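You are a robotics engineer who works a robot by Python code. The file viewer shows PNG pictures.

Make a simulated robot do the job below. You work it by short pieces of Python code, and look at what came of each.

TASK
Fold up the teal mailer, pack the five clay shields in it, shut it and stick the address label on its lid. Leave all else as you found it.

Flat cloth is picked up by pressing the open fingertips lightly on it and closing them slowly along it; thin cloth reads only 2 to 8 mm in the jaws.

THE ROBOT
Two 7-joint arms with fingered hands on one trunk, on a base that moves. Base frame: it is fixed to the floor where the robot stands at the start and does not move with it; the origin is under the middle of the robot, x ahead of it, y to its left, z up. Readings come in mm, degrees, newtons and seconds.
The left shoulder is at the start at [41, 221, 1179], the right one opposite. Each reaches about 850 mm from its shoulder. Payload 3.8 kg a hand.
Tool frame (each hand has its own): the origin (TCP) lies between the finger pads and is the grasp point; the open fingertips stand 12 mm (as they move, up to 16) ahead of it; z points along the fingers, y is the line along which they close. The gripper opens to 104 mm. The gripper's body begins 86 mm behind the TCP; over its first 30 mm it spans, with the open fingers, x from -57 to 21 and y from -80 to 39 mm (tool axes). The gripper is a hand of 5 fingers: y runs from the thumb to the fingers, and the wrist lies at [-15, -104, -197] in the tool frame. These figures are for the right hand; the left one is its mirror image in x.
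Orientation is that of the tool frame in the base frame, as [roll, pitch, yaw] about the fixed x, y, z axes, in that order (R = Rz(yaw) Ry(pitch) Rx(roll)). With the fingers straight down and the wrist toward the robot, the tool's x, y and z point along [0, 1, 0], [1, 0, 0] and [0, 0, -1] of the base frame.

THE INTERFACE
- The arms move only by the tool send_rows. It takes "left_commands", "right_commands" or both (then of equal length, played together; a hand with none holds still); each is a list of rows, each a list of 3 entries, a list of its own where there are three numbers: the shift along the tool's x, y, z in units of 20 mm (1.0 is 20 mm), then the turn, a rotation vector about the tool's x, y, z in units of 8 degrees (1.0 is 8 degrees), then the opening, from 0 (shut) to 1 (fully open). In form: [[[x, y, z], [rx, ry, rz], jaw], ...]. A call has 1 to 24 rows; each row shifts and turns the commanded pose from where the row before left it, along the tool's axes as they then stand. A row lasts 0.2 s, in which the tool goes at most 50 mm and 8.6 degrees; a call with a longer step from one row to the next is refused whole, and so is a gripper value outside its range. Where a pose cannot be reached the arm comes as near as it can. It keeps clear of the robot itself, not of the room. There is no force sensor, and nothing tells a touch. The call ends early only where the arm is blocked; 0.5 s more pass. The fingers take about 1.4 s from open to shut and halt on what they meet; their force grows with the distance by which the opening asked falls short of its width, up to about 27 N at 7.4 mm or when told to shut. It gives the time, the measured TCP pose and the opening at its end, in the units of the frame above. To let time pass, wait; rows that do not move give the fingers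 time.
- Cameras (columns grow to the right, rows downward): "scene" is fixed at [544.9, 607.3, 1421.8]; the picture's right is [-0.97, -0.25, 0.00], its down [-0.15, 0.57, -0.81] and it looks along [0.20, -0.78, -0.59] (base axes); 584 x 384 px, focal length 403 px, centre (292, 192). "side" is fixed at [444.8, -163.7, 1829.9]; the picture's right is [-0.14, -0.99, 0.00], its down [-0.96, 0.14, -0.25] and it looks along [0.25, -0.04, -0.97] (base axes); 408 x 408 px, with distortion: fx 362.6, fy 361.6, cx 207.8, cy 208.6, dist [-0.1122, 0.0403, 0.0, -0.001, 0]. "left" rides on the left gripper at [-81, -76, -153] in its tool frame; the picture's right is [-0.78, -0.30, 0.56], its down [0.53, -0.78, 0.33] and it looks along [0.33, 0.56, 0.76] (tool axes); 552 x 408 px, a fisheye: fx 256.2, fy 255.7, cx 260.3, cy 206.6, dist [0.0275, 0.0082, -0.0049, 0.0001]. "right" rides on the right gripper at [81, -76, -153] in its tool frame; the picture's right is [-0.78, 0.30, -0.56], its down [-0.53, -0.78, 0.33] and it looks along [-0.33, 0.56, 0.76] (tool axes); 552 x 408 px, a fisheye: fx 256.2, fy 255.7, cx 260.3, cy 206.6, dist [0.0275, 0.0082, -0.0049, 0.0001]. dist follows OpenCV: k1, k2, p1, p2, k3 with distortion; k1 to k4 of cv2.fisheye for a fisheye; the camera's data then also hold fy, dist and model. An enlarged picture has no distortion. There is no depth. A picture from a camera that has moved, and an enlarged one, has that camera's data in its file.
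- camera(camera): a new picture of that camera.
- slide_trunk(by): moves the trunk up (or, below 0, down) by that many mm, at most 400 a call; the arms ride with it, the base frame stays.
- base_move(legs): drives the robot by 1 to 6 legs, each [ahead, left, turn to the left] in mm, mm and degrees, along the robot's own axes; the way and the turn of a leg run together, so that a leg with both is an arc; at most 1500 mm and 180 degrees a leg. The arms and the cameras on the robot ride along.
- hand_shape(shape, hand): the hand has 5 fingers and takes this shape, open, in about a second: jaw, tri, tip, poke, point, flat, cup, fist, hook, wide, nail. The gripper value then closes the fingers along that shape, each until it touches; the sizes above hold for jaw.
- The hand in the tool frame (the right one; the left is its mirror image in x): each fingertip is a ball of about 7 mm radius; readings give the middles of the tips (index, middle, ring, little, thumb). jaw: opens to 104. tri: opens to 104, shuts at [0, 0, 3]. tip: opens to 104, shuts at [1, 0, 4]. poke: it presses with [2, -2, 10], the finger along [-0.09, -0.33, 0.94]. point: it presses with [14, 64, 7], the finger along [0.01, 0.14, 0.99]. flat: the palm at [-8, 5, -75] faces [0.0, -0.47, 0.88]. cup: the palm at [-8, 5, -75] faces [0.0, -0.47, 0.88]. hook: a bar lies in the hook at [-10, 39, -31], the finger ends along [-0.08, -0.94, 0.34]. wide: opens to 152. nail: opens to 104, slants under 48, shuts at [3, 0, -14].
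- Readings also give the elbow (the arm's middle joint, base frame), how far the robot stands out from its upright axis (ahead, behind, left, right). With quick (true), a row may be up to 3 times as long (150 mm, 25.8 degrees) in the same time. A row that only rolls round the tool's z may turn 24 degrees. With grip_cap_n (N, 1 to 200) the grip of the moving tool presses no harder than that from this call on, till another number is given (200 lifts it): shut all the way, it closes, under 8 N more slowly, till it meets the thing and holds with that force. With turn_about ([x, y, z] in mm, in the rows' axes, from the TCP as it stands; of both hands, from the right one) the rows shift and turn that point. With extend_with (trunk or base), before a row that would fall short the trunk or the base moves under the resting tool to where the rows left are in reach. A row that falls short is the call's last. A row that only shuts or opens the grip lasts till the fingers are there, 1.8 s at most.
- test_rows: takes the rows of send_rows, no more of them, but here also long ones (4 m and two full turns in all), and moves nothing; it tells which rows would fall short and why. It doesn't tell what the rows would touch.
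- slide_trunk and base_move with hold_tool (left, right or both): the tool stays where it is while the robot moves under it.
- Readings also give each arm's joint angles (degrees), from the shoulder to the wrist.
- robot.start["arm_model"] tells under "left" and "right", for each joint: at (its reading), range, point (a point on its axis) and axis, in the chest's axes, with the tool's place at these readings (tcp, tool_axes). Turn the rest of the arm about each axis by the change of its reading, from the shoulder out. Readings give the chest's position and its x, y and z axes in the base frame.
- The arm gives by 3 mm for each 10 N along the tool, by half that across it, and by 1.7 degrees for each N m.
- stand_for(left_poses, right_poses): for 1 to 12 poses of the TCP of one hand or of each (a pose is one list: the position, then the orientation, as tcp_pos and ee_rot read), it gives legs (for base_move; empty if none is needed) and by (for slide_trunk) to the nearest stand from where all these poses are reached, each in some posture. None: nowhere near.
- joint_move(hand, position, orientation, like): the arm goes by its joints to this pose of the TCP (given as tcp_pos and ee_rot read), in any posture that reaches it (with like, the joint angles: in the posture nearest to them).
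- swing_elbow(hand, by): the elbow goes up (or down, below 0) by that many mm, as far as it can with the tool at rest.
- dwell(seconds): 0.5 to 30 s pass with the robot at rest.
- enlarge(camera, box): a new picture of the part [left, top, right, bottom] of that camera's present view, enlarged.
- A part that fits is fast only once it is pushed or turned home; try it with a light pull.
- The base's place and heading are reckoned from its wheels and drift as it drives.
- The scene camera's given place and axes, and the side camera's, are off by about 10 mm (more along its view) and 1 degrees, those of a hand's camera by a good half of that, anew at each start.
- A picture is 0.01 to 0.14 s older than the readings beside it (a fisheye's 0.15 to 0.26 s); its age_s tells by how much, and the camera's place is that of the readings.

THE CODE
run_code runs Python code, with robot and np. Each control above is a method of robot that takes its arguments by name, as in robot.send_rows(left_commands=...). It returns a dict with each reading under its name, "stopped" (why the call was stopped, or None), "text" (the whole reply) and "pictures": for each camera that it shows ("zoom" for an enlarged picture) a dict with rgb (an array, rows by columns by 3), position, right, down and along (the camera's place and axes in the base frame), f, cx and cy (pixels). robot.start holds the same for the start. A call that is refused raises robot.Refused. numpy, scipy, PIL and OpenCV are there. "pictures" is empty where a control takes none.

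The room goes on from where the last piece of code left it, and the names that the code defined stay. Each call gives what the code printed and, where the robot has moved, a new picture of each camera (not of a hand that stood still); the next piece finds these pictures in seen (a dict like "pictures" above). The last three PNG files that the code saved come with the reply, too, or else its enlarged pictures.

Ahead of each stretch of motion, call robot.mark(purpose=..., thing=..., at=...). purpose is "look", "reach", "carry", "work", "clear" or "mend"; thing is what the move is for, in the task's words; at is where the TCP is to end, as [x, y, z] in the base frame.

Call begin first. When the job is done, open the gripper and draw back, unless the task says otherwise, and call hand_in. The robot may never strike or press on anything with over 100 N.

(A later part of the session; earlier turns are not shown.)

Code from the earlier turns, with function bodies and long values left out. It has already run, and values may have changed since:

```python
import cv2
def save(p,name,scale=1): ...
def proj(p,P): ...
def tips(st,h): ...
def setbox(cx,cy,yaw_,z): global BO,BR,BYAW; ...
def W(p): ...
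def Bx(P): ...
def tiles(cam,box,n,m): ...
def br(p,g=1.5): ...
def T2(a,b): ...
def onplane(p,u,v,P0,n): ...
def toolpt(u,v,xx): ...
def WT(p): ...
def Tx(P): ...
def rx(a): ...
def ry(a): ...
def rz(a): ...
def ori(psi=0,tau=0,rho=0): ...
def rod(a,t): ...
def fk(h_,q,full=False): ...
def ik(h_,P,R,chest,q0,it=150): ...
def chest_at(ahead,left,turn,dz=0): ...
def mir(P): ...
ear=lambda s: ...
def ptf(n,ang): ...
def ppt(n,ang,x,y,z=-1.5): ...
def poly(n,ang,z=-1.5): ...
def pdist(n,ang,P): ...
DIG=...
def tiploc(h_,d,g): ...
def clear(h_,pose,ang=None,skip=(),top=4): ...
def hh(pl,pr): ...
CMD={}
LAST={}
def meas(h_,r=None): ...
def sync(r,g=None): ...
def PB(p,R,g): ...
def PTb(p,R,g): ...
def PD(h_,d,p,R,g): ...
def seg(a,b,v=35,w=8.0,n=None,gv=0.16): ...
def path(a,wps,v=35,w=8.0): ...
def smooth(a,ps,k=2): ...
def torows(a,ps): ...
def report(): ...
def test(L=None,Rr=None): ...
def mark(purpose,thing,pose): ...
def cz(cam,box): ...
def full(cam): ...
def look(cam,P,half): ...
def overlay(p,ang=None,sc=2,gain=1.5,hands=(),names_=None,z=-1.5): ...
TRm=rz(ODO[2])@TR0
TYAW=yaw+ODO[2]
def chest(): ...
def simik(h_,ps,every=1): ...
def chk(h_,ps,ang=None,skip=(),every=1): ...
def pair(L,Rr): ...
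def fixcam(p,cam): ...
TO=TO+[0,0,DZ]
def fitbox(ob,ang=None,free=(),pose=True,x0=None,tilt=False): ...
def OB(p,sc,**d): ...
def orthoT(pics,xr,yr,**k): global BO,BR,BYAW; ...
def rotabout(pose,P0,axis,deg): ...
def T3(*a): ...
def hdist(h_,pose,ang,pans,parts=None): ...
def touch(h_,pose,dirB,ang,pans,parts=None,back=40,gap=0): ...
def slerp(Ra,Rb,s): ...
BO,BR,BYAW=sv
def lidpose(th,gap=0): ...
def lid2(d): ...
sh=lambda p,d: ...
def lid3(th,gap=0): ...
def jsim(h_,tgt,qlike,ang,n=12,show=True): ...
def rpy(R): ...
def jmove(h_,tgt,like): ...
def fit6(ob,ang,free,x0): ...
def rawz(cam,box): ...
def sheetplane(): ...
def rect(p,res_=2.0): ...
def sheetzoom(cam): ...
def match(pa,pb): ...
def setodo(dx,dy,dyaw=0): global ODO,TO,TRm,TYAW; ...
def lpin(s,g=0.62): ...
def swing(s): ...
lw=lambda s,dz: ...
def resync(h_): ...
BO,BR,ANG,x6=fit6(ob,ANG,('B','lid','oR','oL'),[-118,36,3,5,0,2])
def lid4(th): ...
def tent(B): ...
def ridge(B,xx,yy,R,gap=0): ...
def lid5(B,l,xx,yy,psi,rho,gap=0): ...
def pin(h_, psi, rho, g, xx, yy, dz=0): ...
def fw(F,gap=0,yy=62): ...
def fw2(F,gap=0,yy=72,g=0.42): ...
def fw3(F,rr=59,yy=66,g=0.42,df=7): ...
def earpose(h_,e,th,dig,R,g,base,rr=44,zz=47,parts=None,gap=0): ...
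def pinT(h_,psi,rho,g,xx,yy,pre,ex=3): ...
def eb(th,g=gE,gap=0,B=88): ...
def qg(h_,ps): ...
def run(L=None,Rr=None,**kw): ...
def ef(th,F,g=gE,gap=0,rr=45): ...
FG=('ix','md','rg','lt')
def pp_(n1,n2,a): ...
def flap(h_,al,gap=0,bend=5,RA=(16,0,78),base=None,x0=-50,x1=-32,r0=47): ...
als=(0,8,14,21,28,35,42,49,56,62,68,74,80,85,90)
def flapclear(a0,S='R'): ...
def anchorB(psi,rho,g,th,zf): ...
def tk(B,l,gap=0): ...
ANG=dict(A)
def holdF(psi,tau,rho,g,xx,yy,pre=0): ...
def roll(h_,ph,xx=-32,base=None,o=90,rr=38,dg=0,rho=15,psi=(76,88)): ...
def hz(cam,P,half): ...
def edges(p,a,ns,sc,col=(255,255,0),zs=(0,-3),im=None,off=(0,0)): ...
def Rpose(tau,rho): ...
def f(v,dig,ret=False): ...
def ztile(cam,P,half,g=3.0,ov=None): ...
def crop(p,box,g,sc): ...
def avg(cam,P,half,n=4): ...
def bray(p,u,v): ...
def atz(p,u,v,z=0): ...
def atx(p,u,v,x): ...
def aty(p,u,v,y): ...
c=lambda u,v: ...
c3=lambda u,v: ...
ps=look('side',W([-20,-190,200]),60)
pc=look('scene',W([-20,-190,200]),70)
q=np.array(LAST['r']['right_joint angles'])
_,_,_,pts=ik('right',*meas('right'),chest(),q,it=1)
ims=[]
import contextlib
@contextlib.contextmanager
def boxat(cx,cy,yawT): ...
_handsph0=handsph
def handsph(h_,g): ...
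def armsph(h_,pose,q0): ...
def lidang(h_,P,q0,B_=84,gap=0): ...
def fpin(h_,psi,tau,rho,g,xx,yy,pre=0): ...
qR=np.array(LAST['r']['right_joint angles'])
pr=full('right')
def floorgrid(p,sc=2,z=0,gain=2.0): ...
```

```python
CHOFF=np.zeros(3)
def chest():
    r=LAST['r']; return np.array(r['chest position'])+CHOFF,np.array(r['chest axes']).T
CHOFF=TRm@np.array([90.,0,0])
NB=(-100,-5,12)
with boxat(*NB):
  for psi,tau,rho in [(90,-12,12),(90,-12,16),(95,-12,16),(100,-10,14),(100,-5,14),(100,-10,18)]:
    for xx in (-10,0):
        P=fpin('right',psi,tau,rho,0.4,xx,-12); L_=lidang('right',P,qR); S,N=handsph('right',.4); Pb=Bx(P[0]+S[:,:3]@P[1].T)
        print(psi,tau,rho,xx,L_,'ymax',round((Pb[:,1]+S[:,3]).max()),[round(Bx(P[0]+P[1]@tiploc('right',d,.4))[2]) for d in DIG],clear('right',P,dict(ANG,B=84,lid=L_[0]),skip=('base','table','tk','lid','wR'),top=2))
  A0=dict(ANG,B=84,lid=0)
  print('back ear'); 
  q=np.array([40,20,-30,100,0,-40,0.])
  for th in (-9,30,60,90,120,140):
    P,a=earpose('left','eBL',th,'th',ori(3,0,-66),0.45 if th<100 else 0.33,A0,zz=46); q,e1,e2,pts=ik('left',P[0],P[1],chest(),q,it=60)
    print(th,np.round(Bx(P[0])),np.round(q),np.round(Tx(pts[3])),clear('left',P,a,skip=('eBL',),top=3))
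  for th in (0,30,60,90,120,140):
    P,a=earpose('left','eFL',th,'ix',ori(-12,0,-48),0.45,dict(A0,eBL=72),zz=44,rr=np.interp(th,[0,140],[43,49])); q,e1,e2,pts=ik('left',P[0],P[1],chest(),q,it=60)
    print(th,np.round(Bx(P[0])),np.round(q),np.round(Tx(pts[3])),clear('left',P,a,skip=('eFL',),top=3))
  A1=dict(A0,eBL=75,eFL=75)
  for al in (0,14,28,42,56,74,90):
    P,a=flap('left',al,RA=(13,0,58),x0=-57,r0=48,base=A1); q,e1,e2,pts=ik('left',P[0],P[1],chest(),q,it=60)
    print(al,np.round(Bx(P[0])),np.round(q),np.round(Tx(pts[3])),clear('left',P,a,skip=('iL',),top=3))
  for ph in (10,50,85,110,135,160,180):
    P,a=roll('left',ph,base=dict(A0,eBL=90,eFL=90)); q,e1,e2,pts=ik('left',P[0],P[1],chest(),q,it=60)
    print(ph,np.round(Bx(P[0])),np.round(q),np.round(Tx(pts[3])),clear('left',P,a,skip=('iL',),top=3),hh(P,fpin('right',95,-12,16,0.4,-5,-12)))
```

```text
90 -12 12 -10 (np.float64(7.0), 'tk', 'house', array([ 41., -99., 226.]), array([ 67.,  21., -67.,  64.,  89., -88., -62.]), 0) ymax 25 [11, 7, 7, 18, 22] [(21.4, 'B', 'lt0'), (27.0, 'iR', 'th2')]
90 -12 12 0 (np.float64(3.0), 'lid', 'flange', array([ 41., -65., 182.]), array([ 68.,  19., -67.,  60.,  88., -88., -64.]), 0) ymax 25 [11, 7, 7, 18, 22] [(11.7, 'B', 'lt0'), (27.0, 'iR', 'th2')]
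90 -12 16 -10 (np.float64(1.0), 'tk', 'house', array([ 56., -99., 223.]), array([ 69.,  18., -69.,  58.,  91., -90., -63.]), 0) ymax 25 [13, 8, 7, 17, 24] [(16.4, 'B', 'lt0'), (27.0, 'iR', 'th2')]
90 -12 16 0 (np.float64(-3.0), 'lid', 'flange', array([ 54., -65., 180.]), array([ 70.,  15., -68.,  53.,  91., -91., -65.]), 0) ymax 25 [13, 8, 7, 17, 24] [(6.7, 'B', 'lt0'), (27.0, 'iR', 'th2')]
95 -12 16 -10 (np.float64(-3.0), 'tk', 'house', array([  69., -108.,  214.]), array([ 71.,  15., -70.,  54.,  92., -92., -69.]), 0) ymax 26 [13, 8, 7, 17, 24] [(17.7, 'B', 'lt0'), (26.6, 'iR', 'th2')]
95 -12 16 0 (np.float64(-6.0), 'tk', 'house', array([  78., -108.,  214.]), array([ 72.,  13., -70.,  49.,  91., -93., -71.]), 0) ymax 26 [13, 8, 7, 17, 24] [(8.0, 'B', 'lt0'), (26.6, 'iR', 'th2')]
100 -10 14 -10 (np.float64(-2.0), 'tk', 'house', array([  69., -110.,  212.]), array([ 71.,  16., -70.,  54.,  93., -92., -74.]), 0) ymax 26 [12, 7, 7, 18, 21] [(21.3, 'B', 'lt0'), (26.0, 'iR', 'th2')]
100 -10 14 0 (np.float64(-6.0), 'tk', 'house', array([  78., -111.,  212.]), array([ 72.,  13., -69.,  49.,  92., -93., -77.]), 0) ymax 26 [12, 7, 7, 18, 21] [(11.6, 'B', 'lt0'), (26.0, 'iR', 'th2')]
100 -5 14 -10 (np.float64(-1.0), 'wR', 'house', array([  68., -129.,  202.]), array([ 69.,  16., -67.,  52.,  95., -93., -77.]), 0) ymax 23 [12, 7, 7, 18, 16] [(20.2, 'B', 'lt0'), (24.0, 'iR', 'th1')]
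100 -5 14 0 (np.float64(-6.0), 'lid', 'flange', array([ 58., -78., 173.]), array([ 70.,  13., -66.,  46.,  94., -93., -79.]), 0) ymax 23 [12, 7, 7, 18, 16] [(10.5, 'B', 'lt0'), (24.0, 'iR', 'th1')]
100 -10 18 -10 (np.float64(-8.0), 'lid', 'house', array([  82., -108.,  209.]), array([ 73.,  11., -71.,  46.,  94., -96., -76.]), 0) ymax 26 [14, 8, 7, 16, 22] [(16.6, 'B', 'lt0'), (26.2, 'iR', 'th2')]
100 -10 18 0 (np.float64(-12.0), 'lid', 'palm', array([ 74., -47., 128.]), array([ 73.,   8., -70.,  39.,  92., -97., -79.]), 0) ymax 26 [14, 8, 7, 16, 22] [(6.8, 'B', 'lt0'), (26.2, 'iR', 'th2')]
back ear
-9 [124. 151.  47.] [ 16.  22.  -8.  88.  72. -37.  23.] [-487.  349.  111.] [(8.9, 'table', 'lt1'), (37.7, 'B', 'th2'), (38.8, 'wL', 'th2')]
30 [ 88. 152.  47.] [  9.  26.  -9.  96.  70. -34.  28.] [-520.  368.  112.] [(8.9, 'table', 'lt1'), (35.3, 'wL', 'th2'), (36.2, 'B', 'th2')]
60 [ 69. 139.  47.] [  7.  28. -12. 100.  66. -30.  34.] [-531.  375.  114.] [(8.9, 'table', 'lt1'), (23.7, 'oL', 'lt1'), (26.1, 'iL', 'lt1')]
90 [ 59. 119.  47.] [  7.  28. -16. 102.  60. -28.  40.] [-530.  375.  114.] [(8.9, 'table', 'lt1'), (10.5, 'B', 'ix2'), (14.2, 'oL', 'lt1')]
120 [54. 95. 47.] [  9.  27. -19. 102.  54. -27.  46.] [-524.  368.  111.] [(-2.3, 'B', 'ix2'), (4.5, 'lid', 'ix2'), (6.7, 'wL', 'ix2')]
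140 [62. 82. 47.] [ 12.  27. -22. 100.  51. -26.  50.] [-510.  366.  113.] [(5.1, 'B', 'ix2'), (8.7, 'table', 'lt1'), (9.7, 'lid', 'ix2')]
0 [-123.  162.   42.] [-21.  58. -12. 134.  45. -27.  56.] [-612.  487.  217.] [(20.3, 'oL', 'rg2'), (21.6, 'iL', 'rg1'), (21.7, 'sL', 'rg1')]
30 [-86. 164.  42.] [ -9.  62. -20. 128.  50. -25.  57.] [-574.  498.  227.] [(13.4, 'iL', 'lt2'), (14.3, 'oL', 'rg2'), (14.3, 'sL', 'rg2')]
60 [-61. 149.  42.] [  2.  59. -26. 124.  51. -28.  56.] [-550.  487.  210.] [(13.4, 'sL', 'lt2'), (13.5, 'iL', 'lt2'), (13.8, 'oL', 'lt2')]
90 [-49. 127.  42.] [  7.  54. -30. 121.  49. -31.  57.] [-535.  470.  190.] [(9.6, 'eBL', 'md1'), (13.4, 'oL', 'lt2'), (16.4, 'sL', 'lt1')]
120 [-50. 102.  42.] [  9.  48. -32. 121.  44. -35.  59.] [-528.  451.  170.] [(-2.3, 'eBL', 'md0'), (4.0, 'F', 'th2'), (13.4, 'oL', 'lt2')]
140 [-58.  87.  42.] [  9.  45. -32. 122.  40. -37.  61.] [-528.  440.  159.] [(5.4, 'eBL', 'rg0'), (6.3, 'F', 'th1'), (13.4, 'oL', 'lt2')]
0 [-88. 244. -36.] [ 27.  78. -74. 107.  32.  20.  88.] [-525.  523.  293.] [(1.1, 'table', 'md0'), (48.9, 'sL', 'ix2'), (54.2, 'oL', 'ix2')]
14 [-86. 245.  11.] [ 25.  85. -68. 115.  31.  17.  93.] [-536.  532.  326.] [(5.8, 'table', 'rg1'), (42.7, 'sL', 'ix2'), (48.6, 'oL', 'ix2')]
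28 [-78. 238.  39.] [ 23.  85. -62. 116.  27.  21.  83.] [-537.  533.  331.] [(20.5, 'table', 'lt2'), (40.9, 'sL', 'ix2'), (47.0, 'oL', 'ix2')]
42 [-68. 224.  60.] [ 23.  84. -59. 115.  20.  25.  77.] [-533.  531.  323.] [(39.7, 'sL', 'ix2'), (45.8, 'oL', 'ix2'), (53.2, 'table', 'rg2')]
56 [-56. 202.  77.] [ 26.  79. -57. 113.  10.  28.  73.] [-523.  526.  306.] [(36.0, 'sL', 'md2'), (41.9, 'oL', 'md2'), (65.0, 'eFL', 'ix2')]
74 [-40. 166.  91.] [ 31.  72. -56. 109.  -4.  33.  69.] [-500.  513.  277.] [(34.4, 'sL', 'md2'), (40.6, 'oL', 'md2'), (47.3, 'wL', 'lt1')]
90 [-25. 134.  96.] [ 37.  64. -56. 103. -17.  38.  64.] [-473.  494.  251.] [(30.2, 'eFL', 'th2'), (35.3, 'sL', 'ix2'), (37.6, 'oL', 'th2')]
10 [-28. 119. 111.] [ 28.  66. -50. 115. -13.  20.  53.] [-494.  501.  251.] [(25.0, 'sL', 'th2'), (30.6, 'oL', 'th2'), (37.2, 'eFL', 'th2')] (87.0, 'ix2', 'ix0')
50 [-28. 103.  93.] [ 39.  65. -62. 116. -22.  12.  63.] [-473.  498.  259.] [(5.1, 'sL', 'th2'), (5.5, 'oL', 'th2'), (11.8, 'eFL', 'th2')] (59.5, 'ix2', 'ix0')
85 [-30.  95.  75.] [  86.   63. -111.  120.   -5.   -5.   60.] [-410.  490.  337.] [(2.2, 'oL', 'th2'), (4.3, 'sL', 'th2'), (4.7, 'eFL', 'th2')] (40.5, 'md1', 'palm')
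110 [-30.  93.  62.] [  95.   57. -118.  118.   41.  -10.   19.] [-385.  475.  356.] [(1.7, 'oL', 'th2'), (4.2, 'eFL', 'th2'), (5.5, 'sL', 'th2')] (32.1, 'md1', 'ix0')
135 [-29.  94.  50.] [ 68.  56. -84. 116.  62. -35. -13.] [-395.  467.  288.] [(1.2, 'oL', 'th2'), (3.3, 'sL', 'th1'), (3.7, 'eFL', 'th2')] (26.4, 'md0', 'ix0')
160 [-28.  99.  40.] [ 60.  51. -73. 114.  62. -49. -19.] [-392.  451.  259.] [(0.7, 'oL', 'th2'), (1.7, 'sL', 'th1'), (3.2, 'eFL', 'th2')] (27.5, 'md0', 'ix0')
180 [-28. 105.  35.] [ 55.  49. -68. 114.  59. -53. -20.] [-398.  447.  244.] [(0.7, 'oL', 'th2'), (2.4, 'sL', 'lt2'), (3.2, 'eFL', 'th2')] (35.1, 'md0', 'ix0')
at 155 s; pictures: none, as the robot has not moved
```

```python
def simq(h_,ps,q0,every=3,null=True,show=True):
    q=np.array(q0,float); out=[]
    for i,p in enumerate(ps):
        qn,e1,e2,pts=ik(h_,p[0],p[1],chest(),q,it=22 if null else 14); d=np.abs(qn-q).max(); q=qn; out.append((q,d,e1))
        if show and(i%every==0 or i==len(ps)-1 or e1>2 or d>25): print(i,np.round(Bx(p[0])),np.round(q),'dq',round(d),'e',round(e1),'elb',np.round(Tx(pts[3])))
    return out
NB=(-100,-30,12)
def leftplan(rho=15,psi=(76,88)):
    A0=dict(ANG,B=84,lid=0); A1=dict(A0,eBL=75,eFL=75)
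    eb=[earpose('left','eBL',th,'th',ori(3,0,-66),0.45 if th<130 else 0.37,A0,zz=46) for th in (-9,10,30,50,70,90,108,125,140)]
    ef=[earpose('left','eFL',th,'ix',ori(-12,0,-48),0.45,dict(A0,eBL=72),zz=44,rr=np.interp(th,[0,140],[43,49])) for th in (0,20,40,60,80,100,120,140)]
    fl=[flap('left',al,RA=(13,0,58),x0=-57,r0=48,base=A1) for al in als]
    ro=[roll('left',ph,base=dict(A0,eBL=90,eFL=90),rho=rho,psi=psi) for ph in (10,30,50,68,85,98,110,122,135,148,160,170,180)]
    return eb,ef,fl,ro
for fw_ in (60,90):
  CHOFF=TRm@np.array([fw_,0.,0])
  with boxat(*NB):
    eb,ef,fl,ro=leftplan(); print('--- forward',fw_)
    ps_=path(eb[0][0],[p for p,a in eb[1:]+ef+fl+ro])
    o=simq('left',ps_,[16,22,-8,88,72,-37,23],every=3)
```

```text
--- forward 60
0 [105. 155.  47.] [ 19.  20. -11.  86.  68. -35.  26.] dq 4 e 0 elb [-506.  339.  111.]
3 [ 65. 133.  47.] [ 13.  21. -14.  95.  60. -32.  35.] dq 3 e 0 elb [-534.  343.  104.]
6 [62. 92. 47.] [ 15.  18. -19.  94.  51. -30.  42.] dq 2 e 0 elb [-521.  326.  102.]
9 [  2. 108.  45.] [  8.  26. -20. 107.  48. -34.  47.] dq 7 e 0 elb [-557.  364.  109.]
12 [-92. 148.  43.] [ -6.  39. -17. 125.  46. -38.  48.] dq 6 e 0 elb [-615.  422.  142.]
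15 [-77. 161.  42.] [ -1.  44. -19. 122.  51. -38.  46.] dq 5 e 0 elb [-593.  441.  157.]
18 [-48. 119.  42.] [  9.  37. -26. 115.  47. -42.  48.] dq 3 e 0 elb [-553.  409.  135.]
21 [-63. 113.  29.] [  7.  37. -27. 115.  46. -38.  48.] dq 7 e 0 elb [-563.  410.  134.]
24 [-78. 192. -10.] [  0.  55. -29. 111.  84. -18.  22.] dq 18 e 0 elb [-586.  475.  193.]
27 [-88. 247.  -9.] [-16.  49.  -8. 109. 104. -30.  -3.] dq 7 e 0 elb [-639.  461.  181.]
30 [-83. 243.  26.] [-17.  43.  -0. 113.  99. -37.  -6.] dq 4 e 0 elb [-649.  442.  165.]
33 [-76. 235.  45.] [-14.  34.   4. 113.  97. -46. -18.] dq 4 e 0 elb [-647.  411.  138.]
36 [-68. 224.  60.] [-10.  28.   6. 112.  96. -53. -30.] dq 4 e 0 elb [-634.  385.  120.]
39 [-59. 208.  73.] [ -5.  25.   5. 110.  96. -57. -41.] dq 4 e 0 elb [-615.  368.  109.]
42 [-45. 178.  88.] [  3.  22.   2. 106.  98. -62. -57.] dq 6 e 0 elb [-581.  354.  102.]
45 [-29. 144.  95.] [ 11.  20.  -3. 100.  99. -66. -76.] dq 6 e 0 elb [-541.  343.  103.]
48 [-26. 126. 104.] [ 10.  20.  -6. 104.  96. -61. -81.] dq 3 e 0 elb [-546.  339.  101.]
51 [-28. 110. 104.] [  8.  21.  -9. 110.  86. -51. -76.] dq 4 e 0 elb [-557.  342.  100.]
54 [-30.  95.  75.] [ 14.  26. -21. 113.  61. -51. -50.] dq 11 e 0 elb [-528.  362.  114.]
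57 [-29.  93.  56.] [ 25.  28. -31. 110.  53. -60. -40.] dq 4 e 0 elb [-484.  368.  132.]
60 [-28.  99.  40.] [ 36.  30. -42. 106.  51. -68. -35.] dq 3 e 0 elb [-443.  372.  158.]
62 [-28. 105.  35.] [ 39.  32. -45. 106.  51. -67. -32.] dq 2 e 0 elb [-437.  381.  168.]
--- forward 90
0 [105. 155.  47.] [ 13.  22. -10.  94.  66. -35.  29.] dq 6 e 0 elb [-504.  347.  106.]
3 [ 65. 133.  47.] [  7.  22. -13. 102.  58. -32.  37.] dq 4 e 0 elb [-532.  348.  101.]
6 [62. 92. 47.] [  9.  19. -17. 101.  49. -31.  44.] dq 2 e 0 elb [-520.  330.   97.]
9 [  2. 108.  45.] [  2.  27. -18. 113.  45. -34.  48.] dq 6 e 0 elb [-556.  367.  108.]
12 [-92. 148.  43.] [-13.  40. -14. 129.  44. -36.  48.] dq 6 e 0 elb [-613.  426.  149.]
15 [-77. 161.  42.] [ -8.  46. -16. 127.  49. -37.  48.] dq 6 e 0 elb [-588.  449.  166.]
18 [-48. 119.  42.] [  3.  39. -24. 121.  44. -42.  50.] dq 3 e 0 elb [-548.  417.  138.]
21 [-63. 113.  29.] [  1.  39. -26. 121.  43. -37.  51.] dq 7 e 0 elb [-557.  418.  138.]
24 [-78. 192. -10.] [ -2.  62. -33. 116.  82. -10.  26.] dq 21 e 0 elb [-560.  494.  221.]
25 [-83. 218. -23.] [-13.  58. -21. 113. 108. -16.  -4.] dq 30 e 0 elb [-591.  485.  209.]
27 [-88. 247.  -9.] [-24.  50.  -4. 114. 106. -28.  -7.] dq 7 e 0 elb [-634.  465.  194.]
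30 [-83. 243.  26.] [-24.  42.   4. 118.  99. -37.  -8.] dq 4 e 0 elb [-648.  440.  172.]
33 [-76. 235.  45.] [-21.  32.   8. 118.  97. -47. -20.] dq 4 e 0 elb [-648.  404.  142.]
36 [-68. 224.  60.] [-16.  27.   9. 117.  96. -54. -31.] dq 4 e 0 elb [-635.  379.  123.]
39 [-59. 208.  73.] [-11.  24.   8. 115.  96. -58. -42.] dq 4 e 0 elb [-615.  365.  111.]
42 [-45. 178.  88.] [ -4.  22.   4. 112.  98. -62. -57.] dq 6 e 0 elb [-581.  355.  103.]
45 [-29. 144.  95.] [  5.  21.  -2. 106.  99. -66. -75.] dq 5 e 0 elb [-540.  347.  100.]
48 [-26. 126. 104.] [  4.  20.  -4. 110.  95. -60. -80.] dq 3 e 0 elb [-545.  344.   99.]
51 [-28. 110. 104.] [  2.  22.  -8. 116.  86. -51. -75.] dq 5 e 0 elb [-555.  348.  100.]
54 [-30.  95.  75.] [  9.  27. -20. 120.  59. -51. -48.] dq 11 e 0 elb [-524.  367.  111.]
57 [-29.  93.  56.] [ 20.  29. -29. 117.  51. -61. -38.] dq 4 e 0 elb [-478.  374.  126.]
60 [-28.  99.  40.] [ 31.  31. -40. 113.  48. -70. -32.] dq 4 e 0 elb [-433.  380.  150.]
62 [-28. 105.  35.] [ 34.  34. -44. 113.  48. -69. -30.] dq 2 e 0 elb [-426.  390.  161.]
at 155 s; pictures: none, as the robot has not moved
```

```python
CHOFF=np.zeros(3)
Lc=CMD['left']; l1=sh(Lc,[-8,-2,32])
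W1=PTb([-310,50,115],ori(3,14,-25),0.8); W2=PTb([-265,170,110],ori(15,0,-66),0.45)
Lp=smooth(Lc,path(Lc,[(l1,16),(W1,35),(W2,35)]),1)
o=simq('left',Lp,LAST['r']['left_joint angles'],every=2)
test(Lp,None)
Rm=meas('right')
for p in Lp[:6]: print(hh(p,(Rm[0],Rm[1],0.2)),clear('left',p,ANG,top=2))
```

```text
0 [-116. -105.   44.] [  81.   21. -111.  112.    4.  -84.  103.] dq 12 e 0 elb [-385.  323.  291.]
2 [-127. -105.   65.] [ 68.  26. -96. 117.  -2. -86.  91.] dq 7 e 0 elb [-413.  347.  243.]
4 [-172.  -91.   90.] [ 56.  37. -83. 130.  -3. -84.  92.] dq 7 e 0 elb [-460.  396.  216.]
6 [-216.  -71.  112.] [ 44.  50. -71. 142.   1. -77.  99.] dq 7 e 0 elb [-518.  449.  215.]
7 [-222.  -53.  114.] [ 38.  58. -65. 143.   2. -67. 104.] dq 10 e 10 elb [-549.  477.  230.]
8 [-222.  -32.  113.] [ 32.  66. -59. 143.   3. -54. 110.] dq 13 e 4 elb [-578.  499.  251.]
10 [-221.   11.  112.] [ 14.  76. -43. 138.  -1. -30. 126.] dq 12 e 0 elb [-619.  522.  287.]
12 [-220.   54.  110.] [-14.  72. -14. 129.   2.  -9. 128.] dq 14 e 0 elb [-662.  519.  271.]
left 13 every row is in reach
left fingertips at the last pose, as now bent (base frame): [[530.0, 180.0, 919.0], [525.0, 182.0, 902.0], [524.0, 192.0, 888.0], [516.0, 214.0, 882.0], [409.0, 161.0, 913.0]]
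(11.4, 'rg2', 'ix0') [(-6.5, 'iR', 'ix2'), (-6.1, 'sR', 'ix2')]
(13.2, 'rg2', 'ix0') [(0.9, 'iR', 'ix2'), (0.9, 'sR', 'ix2')]
(17.4, 'md1', 'palm') [(13.3, 'F', 'md2'), (13.8, 'iR', 'ix2')]
(35.0, 'ix1', 'palm') [(32.4, 'F', 'ix2'), (35.6, 'oR', 'ix2')]
(59.5, 'ix0', 'cam') [(59.3, 'F', 'ix2'), (65.0, 'oR', 'ix2')]
(82.7, 'ix0', 'cam') [(87.6, 'F', 'ix2'), (95.4, 'oR', 'ix2')]
at 155 s; pictures: scene, side
```

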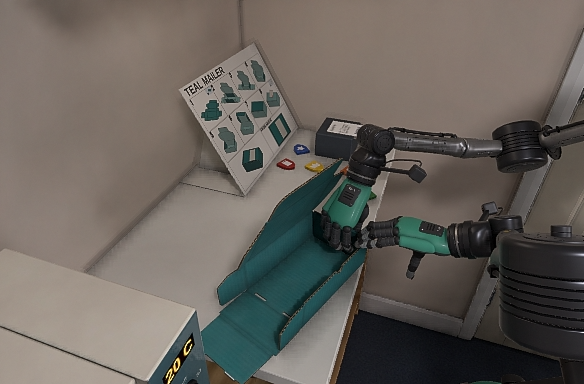

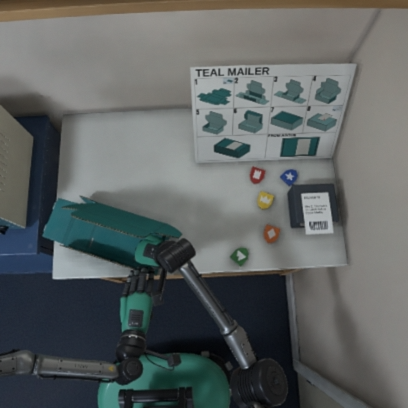

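```python
Lc=CMD['left']; l1=sh(Lc,[-10,-2,34]); l2=sh(Lc,[-45,8,60])
Lp=path(Lc,[(l1,17),(l2,25)])
c_=CMD['right']; r1=(c_[0]+[0,0,3.0],c_[1],0.0); r2=(r1[0],r1[1],0.24)
Rp=[c_,r1,(r1[0],r1[1],0.12),r2]
mark('clear','mailer: let go of the right wall and check that it holds',l2)
r=run(Lp,Rp)
print(Bx(tips(LAST['r'],'right')))
p1=avg('scene',W([35,-102,3]),14,3); p2=avg('scene',W([-35,-102,3]),14,3)
save(np.hstack([crop(p1,(130,100,420,290),4.5,2),crop(p2,(130,100,420,290),4.5,2)]),'a.png',1)
pl2=hz('left',W([-50,-104,55]),45); save(br(pl2,2.2),'c.png',2)
```

```text
left tcpB [-156.1  -97.4   92.7] err [ 1.7 -0.7 -0.3] rot [0.1 0.1 0.2] gap 97.3 q [  98.   21. -119.  125.   14.  -89.  113.] elbT [-371.  324.  371.]
right tcpB [ -30.5 -105.9   29.6] err [ 0.   0.1 -0.4] rot [-0.1  0.  -0. ] gap 25.8 q [ 52.  19. -42.  75.  57. -80. -36.] elbT [-434. -276.  195.]
[[ -36.1  -88.    21.5]
 [ -19.1  -88.8   22.5]
 [  -2.5  -86.9   26.1]
 [  12.6  -82.9   37.9]
 [ -30.5 -126.    29.6]]
at 159 s; pictures: scene, right, left, side, a.png, c.png
```

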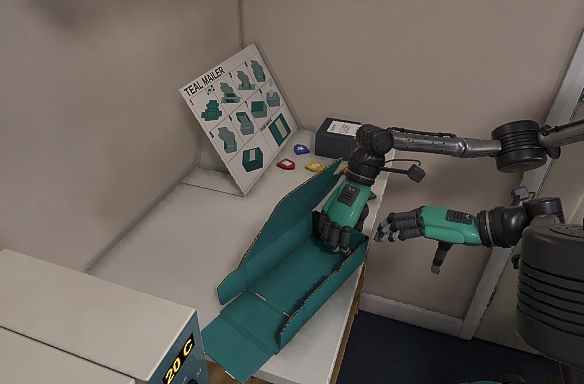

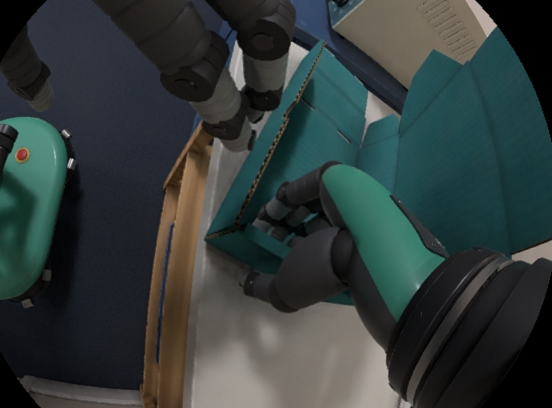

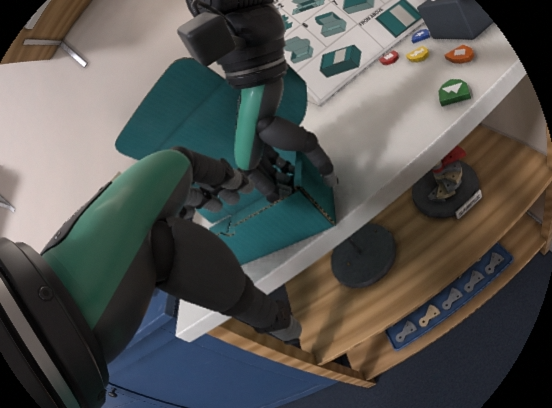

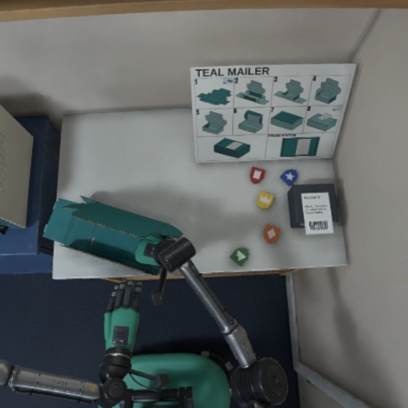

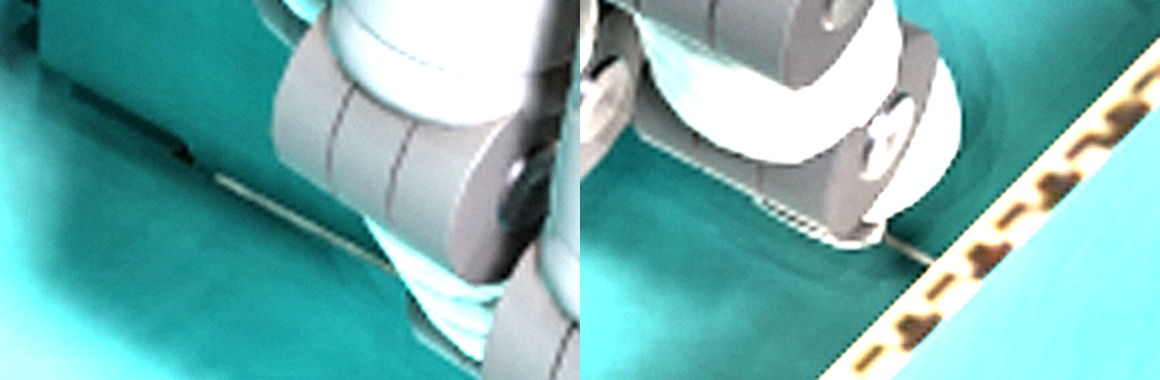

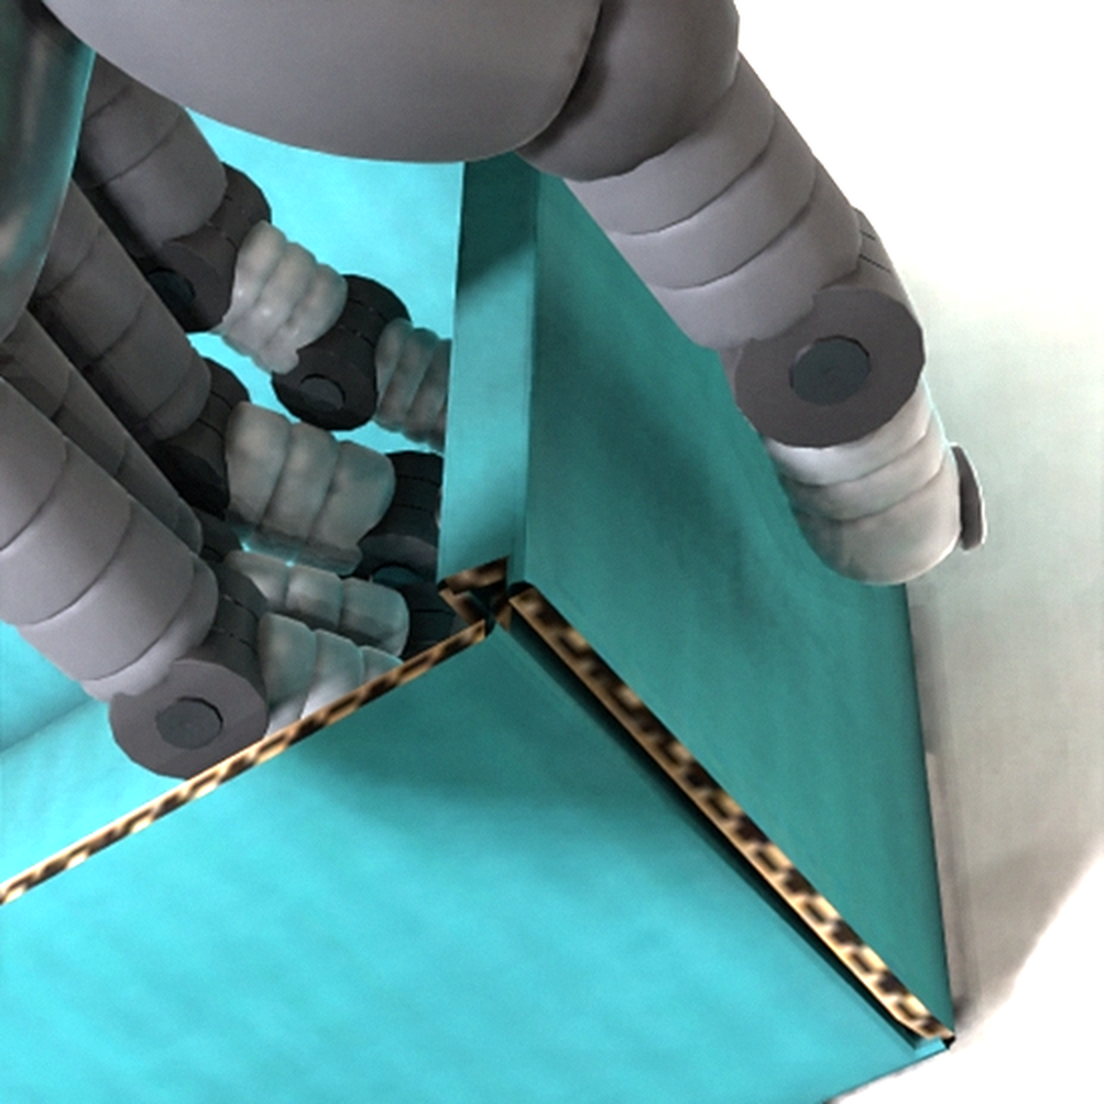

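```python
W2=PTb([-215,185,100],ori(15,0,-66),1.0)
q1=jsim('left',W2,[-5,35,-10,115,65,-35,35],ANG,n=9)
Rg=(CMD['right'][0]+[0,0,0.5],CMD['right'][1],0.0); gb=(Bx(Rg[0]),BR.T@Rg[1])
with boxat(*NB): Rend=PB(gb[0],gb[1],0.0)
Rp=seg(Rg,Rend,12,4.5); print(len(Rp),Tx(Rg[0]),Tx(Rend[0]))
o=simq('right',Rp,LAST['r']['right_joint angles'],every=4)
for p in Rp[::2]: 
    Rb=p[1]@gb[1].T; O=p[0]-Rb@gb[0]; print(np.round(Tx(O+np.array([[-61,251,0],[61,251,0],[-67,-108,0],[0,0,0]])@Rb.T)[:,:2]).tolist())
```

```text
target q [ -8.  37.  -0. 119.  69. -33.  40.] 0.0 elb [-682.  418.  141.]
0.0 [-157.  -97.   93.] [(51.4, 'F', 'ix2'), (52.5, 'oR', 'ix2')] 31.7
0.12 [-181. -164.   80.] [(57.5, 'oR', 'rg2'), (58.5, 'F', 'rg2')] 29.5
0.25 [-195. -211.   90.] [(84.6, 'oR', 'rg1'), (86.5, 'F', 'rg1')] 32.1
0.38 [-195. -230.  111.] [(98.7, 'oR', 'lt2'), (100.6, 'F', 'lt1')] 21.9
0.5 [-181. -218.  132.] [(86.9, 'oR', 'lt1'), (88.8, 'F', 'lt1')] -1.3
0.62 [-163. -175.  141.] [(58.0, 'oR', 'rg1'), (60.0, 'F', 'rg1')] 10.2
0.75 [-151. -106.  137.] [(42.0, 'F', 'rg2'), (48.3, 'iR', 'rg2')] 33.0
0.88 [-154.  -16.  120.] [(36.0, 'F', 'rg2'), (72.9, 'eFL', 'rg0')] 68.2
1.0 [-178.   85.  100.] [(58.4, 'F', 'md2'), (58.5, 'eFL', 'md2')] 175.8
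9 [-140.   -44.1   30.5] [-107.9 -140.1   30.5]
0 [ -24. -115.   30.] [ 55.  21. -46.  73.  63. -79. -40.] dq 6 e 0 elb [-429. -283.  208.]
4 [   4. -150.   30.] [ 64.  25. -56.  63.  79. -79. -60.] dq 5 e 0 elb [-413. -300.  245.]
8 [  32. -186.   30.] [ 71.  24. -62.  49.  89. -83. -83.] dq 6 e 0 elb [-397. -292.  272.]
[[-67.0, 297.0], [50.0, 263.0], [-172.0, -47.0], [-78.0, 39.0]]
[[-103.0, 281.0], [17.0, 262.0], [-166.0, -72.0], [-82.0, 24.0]]
[[-140.0, 260.0], [-18.0, 256.0], [-159.0, -98.0], [-88.0, 7.0]]
[[-176.0, 234.0], [-55.0, 245.0], [-151.0, -124.0], [-94.0, -10.0]]
[[-212.0, 203.0], [-93.0, 228.0], [-143.0, -150.0], [-100.0, -30.0]]
at 159 s; pictures: none, as the robot has not moved
```

```python
Lc=CMD['left']; Wm=PTb([-240,130,125],ori(6,12,-32),0.45)
Lp=seg(Lc,Wm,35,7)
o=simq('left',Lp,LAST['r']['left_joint angles'],every=2,null=False); qm=o[-1][0]
W2=PTb([-215,190,100],ori(15,0,-66),0.45)
q1,e1,e2,pts=ik('left',W2[0],W2[1],chest(),[-5,35,-10,115,65,-35,35],it=15); cp,cR=chest()
with boxat(*NB):
    for s in np.linspace(0,1,9):
        p,R=fk('left',qm+(q1-qm)*s); P=(cp+cR@p,cR@R,0.45); print(round(s,2),np.round(Tx(P[0])),clear('left',P,ANG,top=2),hh(P,Rend))
test(Lp,Rp)
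```

```text
0 [-162.  -77.   98.] [  98.   29. -119.  129.   13.  -84.  116.] dq 8 e 0 elb [-385.  363.  372.]
2 [-170.  -36.  109.] [ 100.   45. -120.  134.   11.  -72.  122.] dq 8 e 0 elb [-426.  430.  376.]
4 [-179.    4.  120.] [ 101.   60. -120.  137.   11.  -58.  125.] dq 8 e 0 elb [-484.  484.  376.]
5 [-183.   24.  125.] [ 102.   67. -120.  137.   12.  -50.  126.] dq 8 e 0 elb [-514.  503.  374.]
0.0 [-240.  130.  125.] [(68.4, 'eFL', 'md2'), (78.0, 'wL', 'ix1')] (224.9, 'ix2', 'ix0')
0.12 [-252.   87.  118.] [(46.8, 'eFL', 'rg2'), (59.5, 'F', 'md2')] (185.4, 'ix2', 'ix0')
0.25 [-263.   47.  120.] [(50.2, 'eFL', 'rg2'), (50.3, 'F', 'rg2')] (155.4, 'ix2', 'ix0')
0.38 [-269.   17.  130.] [(57.4, 'F', 'rg1'), (59.7, 'eFL', 'rg1')] (137.6, 'ix2', 'ix0')
0.5 [-266.    3.  143.] [(63.8, 'F', 'lt2'), (66.0, 'eFL', 'lt2')] (129.6, 'ix2', 'palm')
0.62 [-253.   11.  152.] [(60.7, 'F', 'lt2'), (63.0, 'eFL', 'lt2')] (129.1, 'ix2', 'palm')
0.75 [-234.   45.  151.] [(52.4, 'F', 'lt2'), (52.5, 'eFL', 'lt2')] (145.2, 'ix2', 'palm')
0.88 [-217.  105.  133.] [(46.2, 'eFL', 'rg2'), (50.1, 'wL', 'ix1')] (192.9, 'ix2', 'ix0')
1.0 [-215.  190.  100.] [(63.3, 'iL', 'lt2'), (65.5, 'table', 'lt1')] (275.7, 'ix2', 'md0')
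left 6 every row is in reach
left fingertips at the last pose, as now bent (base frame): [[545.0, 130.0, 940.0], [546.0, 144.0, 930.0], [546.0, 160.0, 924.0], [538.0, 182.0, 931.0], [431.0, 121.0, 917.0]]
right 9 every row is in reach
right fingertips at the last pose, as now bent (base frame): [[585.0, -133.0, 827.0], [602.0, -132.0, 827.0], [619.0, -129.0, 831.0], [633.0, -123.0, 842.0], [595.0, -171.0, 835.0]]
at 161 s; pictures: scene, side
```

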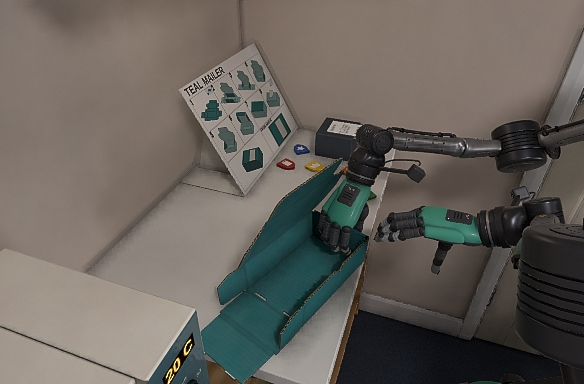

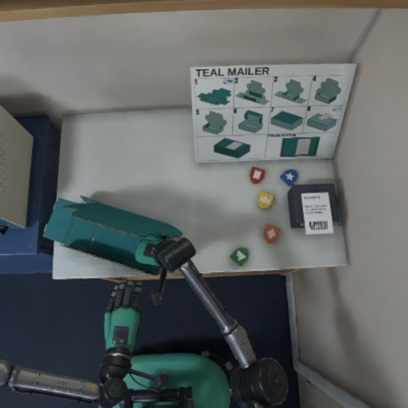

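```python
mark('reach','mailer: take the right wall to turn the box; left hand toward the left ears',Rg)
c_=CMD['right']; Rcl=[(Rg[0],Rg[1],0.12),Rg]
r=run(Lp,Rcl,grip_cap_n=16)
r=robot.swing_elbow(hand='left',by=-220); LAST['r']=r; print(r['stopped']); report()
print(Bx(tips(LAST['r'],'right')))
Lp=seg(CMD['left'],W2,20,5)
o=simq('left',Lp,LAST['r']['left_joint angles'],every=2,null=False)
```

```text
left tcpB [-182.    24.4  125.3] err [ 1.1 -0.1  0.3] rot [-0.1  0.2 -0.1] gap 52.2 q [ 103.   67. -120.  137.   13.  -50.  125.] elbT [-513.  501.  376.]
right tcpB [ -31.  -106.2   28.2] err [-0.4 -0.2 -2.3] rot [-0.  -0.1  0.2] gap 5.7 q [ 52.  19. -42.  76.  57. -80. -36.] elbT [-435. -279.  194.]
None
left tcpB [-182.1   23.8  125.4] err [ 1.  -0.6  0.4] rot [-0.   0.3  0.1] gap 46.6 q [  9.  44. -23. 137.  18. -63.  71.] elbT [-611.  439.  158.]
right tcpB [ -30.9 -106.6   28.4] err [-0.3 -0.5 -2.1] rot [ 0.  -0.   0.1] gap 4.6 q [ 52.  19. -42.  76.  58. -80. -36.] elbT [-431. -275.  198.]
[[ -36.2 -100.2   22.8]
 [ -20.2  -99.5   24.7]
 [  -4.1 -101.    26.4]
 [  10.7 -100.3   39.5]
 [ -30.7 -118.7   27. ]]
0 [-183.   34.  121.] [  5.  46. -18. 135.  22. -56.  72.] dq 7 e 0 elb [-628.  447.  164.]
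2 [-182.   52.  114.] [ -1.  49. -12. 131.  32. -42.  72.] dq 7 e 0 elb [-649.  460.  176.]
4 [-181.   71.  107.] [ -5.  53. -10. 125.  45. -28.  69.] dq 7 e 0 elb [-659.  474.  193.]
6 [-180.   89.  100.] [ -3.  62. -16. 118.  65. -12.  62.] dq 12 e 0 elb [-648.  498.  227.]
at 166 s; pictures: scene, right, left, side
```

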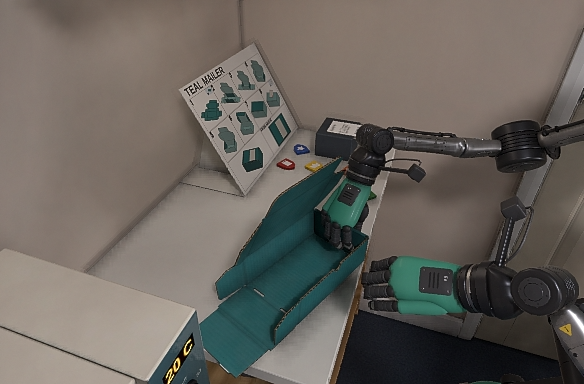

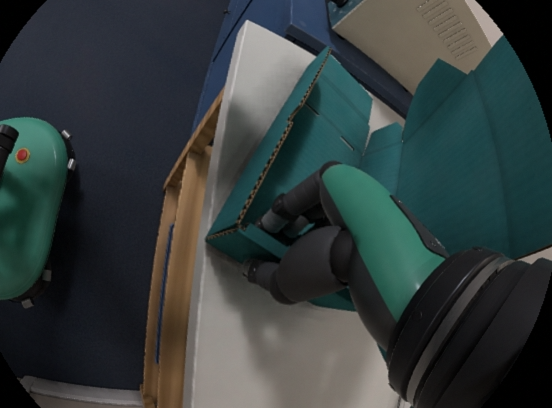

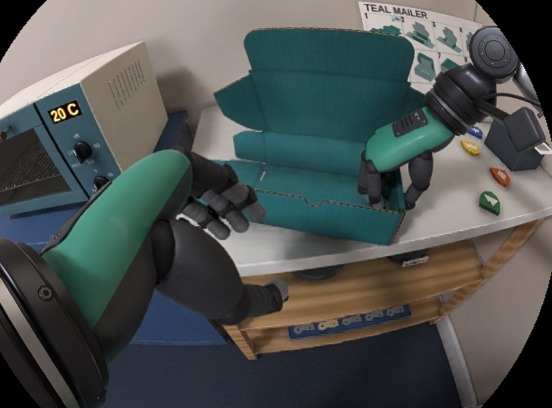

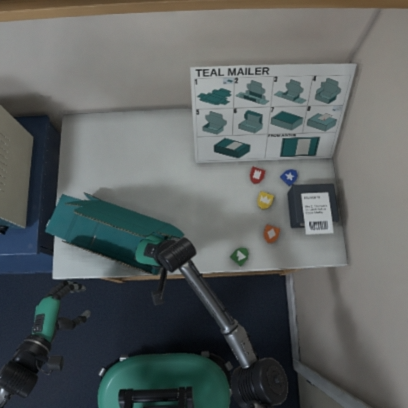

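```python
ps=look('side',W([20,30,40]),90); pc=look('scene',W([0,40,40]),125)
save(overlay(ps,ANG,2,1.3,hands=('left','right')),'a.png',1); save(overlay(pc,ANG,2,1.3,hands=('left','right')),'b.png',1)
p1=avg('scene',W([0,-102,25]),32,2); save(br(p1,3.5),'c.png',2)
```

```text
at 166 s; pictures: a.png, b.png, c.png
```

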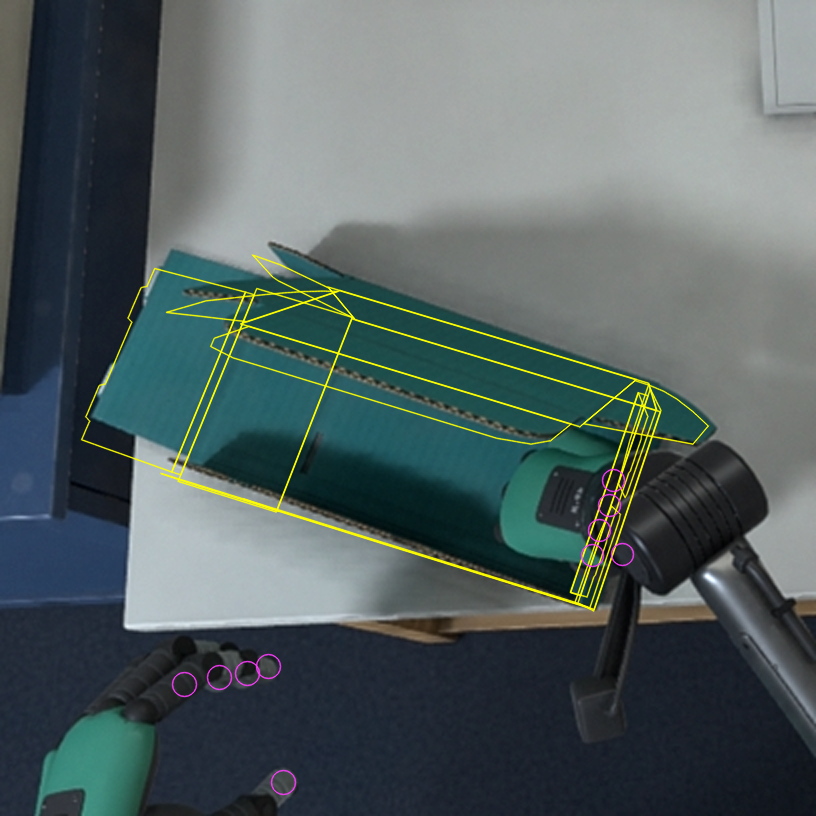

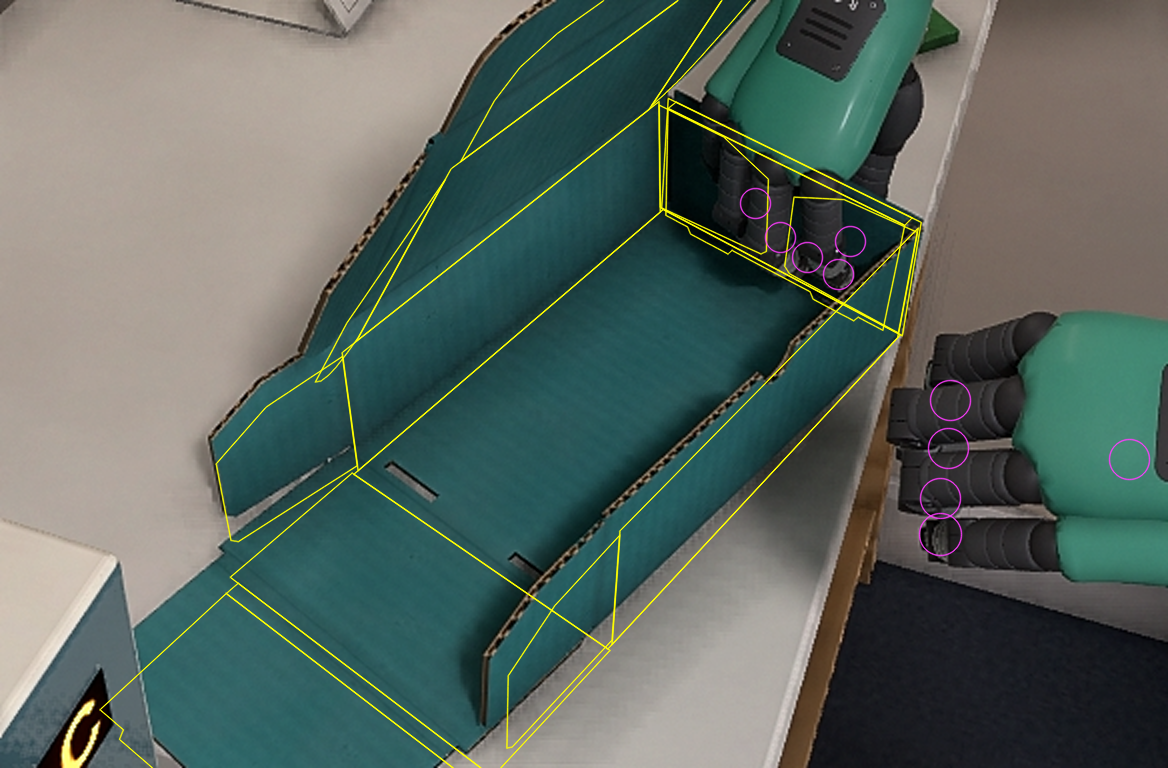

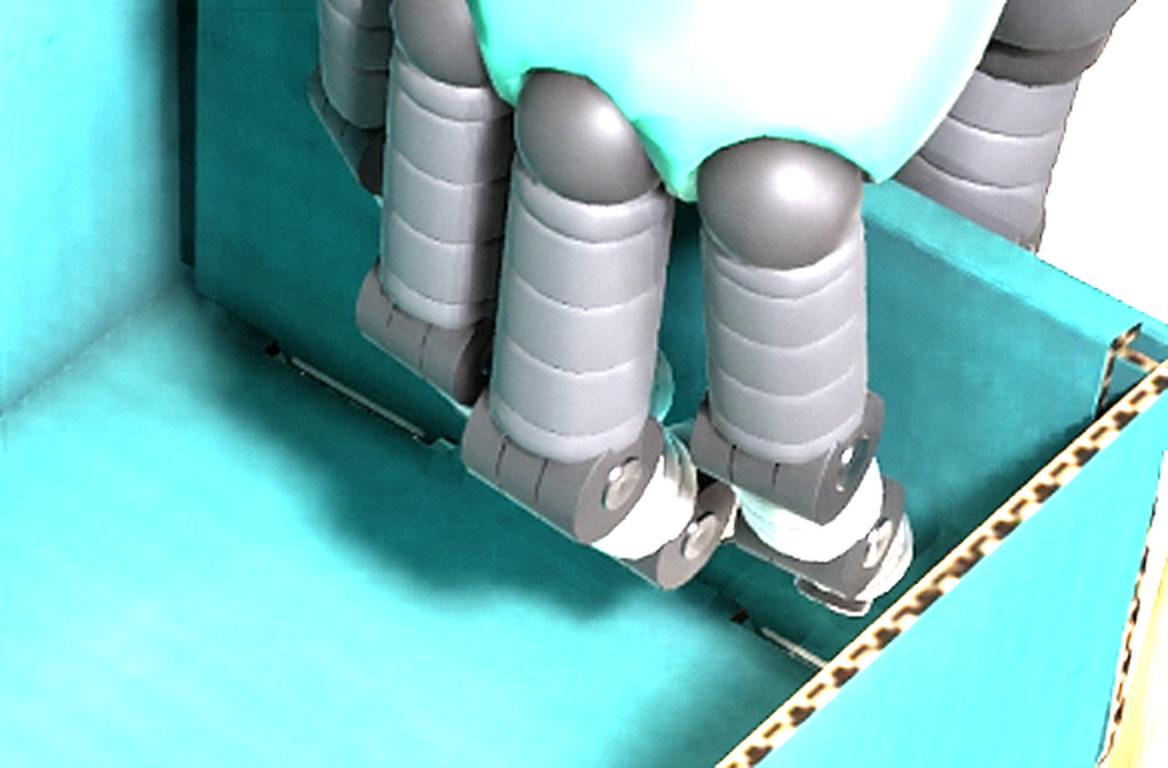

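```python
ob=OB(pc,2,sLB=(411,481),eLB=(210,440))+OB(ps,2,eLB=(270,243),iLB=(172,250),iLF=(92,417),sLF=(312,452))
x,A=fitbox(ob,ANG,free=('eBL',))
setbox(x[0],x[1],x[2],TO[2]); ANG.update(A)
Rg=CMD['right']; gb=(Bx(Rg[0]),BR.T@Rg[1]); print(gb[0])
with boxat(*NB): Rend=PB(gb[0],gb[1],0.0)
Rp=smooth(Rg,seg(Rg,Rend,11,3.6),2); print(len(Rp))
mark('carry','mailer: turn it so the left flap overhangs the table edge',Rend)
r=run(Lp,Rp)
P=WT([NB[0],NB[1],0]); setbox(P[0],P[1],NB[2]+TYAW,TO[2])
ps=look('side',W([0,50,40]),90); pc=look('scene',W([0,40,40]),125)
save(overlay(ps,ANG,2,1.3,hands=('left','right')),'a.png',1); save(overlay(pc,ANG,2,1.3,hands=('left','right')),'b.png',1)
```

```text
centre T [-71.5  40.2  -0. ] yawT -21.93 pitch 0.0 {'eBL': -9.3} res [ 0.2  0.   0.  -0.2 -0.7 -0.4 -0.1 -0.7  0.2  0.   0.4  0.8]
[ -32.  -103.8   30.5]
10
left tcpB [-188.5   84.7   99. ] err [ 0.6 -0.7 -1. ] rot [-0.1  0.3 -0.1] gap 46.6 q [ -3.  62. -16. 118.  66. -12.  62.] elbT [-648.  496.  227.]
right tcpB [  30.  -179.6   29.4] err [-1.2  0.1 -1.1] rot [ 0.4  0.  -0.1] gap 4.7 q [ 64.  19. -42.  50.  71. -92. -86.] elbT [-403. -276.  244.]
at 168 s; pictures: scene, right, left, side, a.png, b.png
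```

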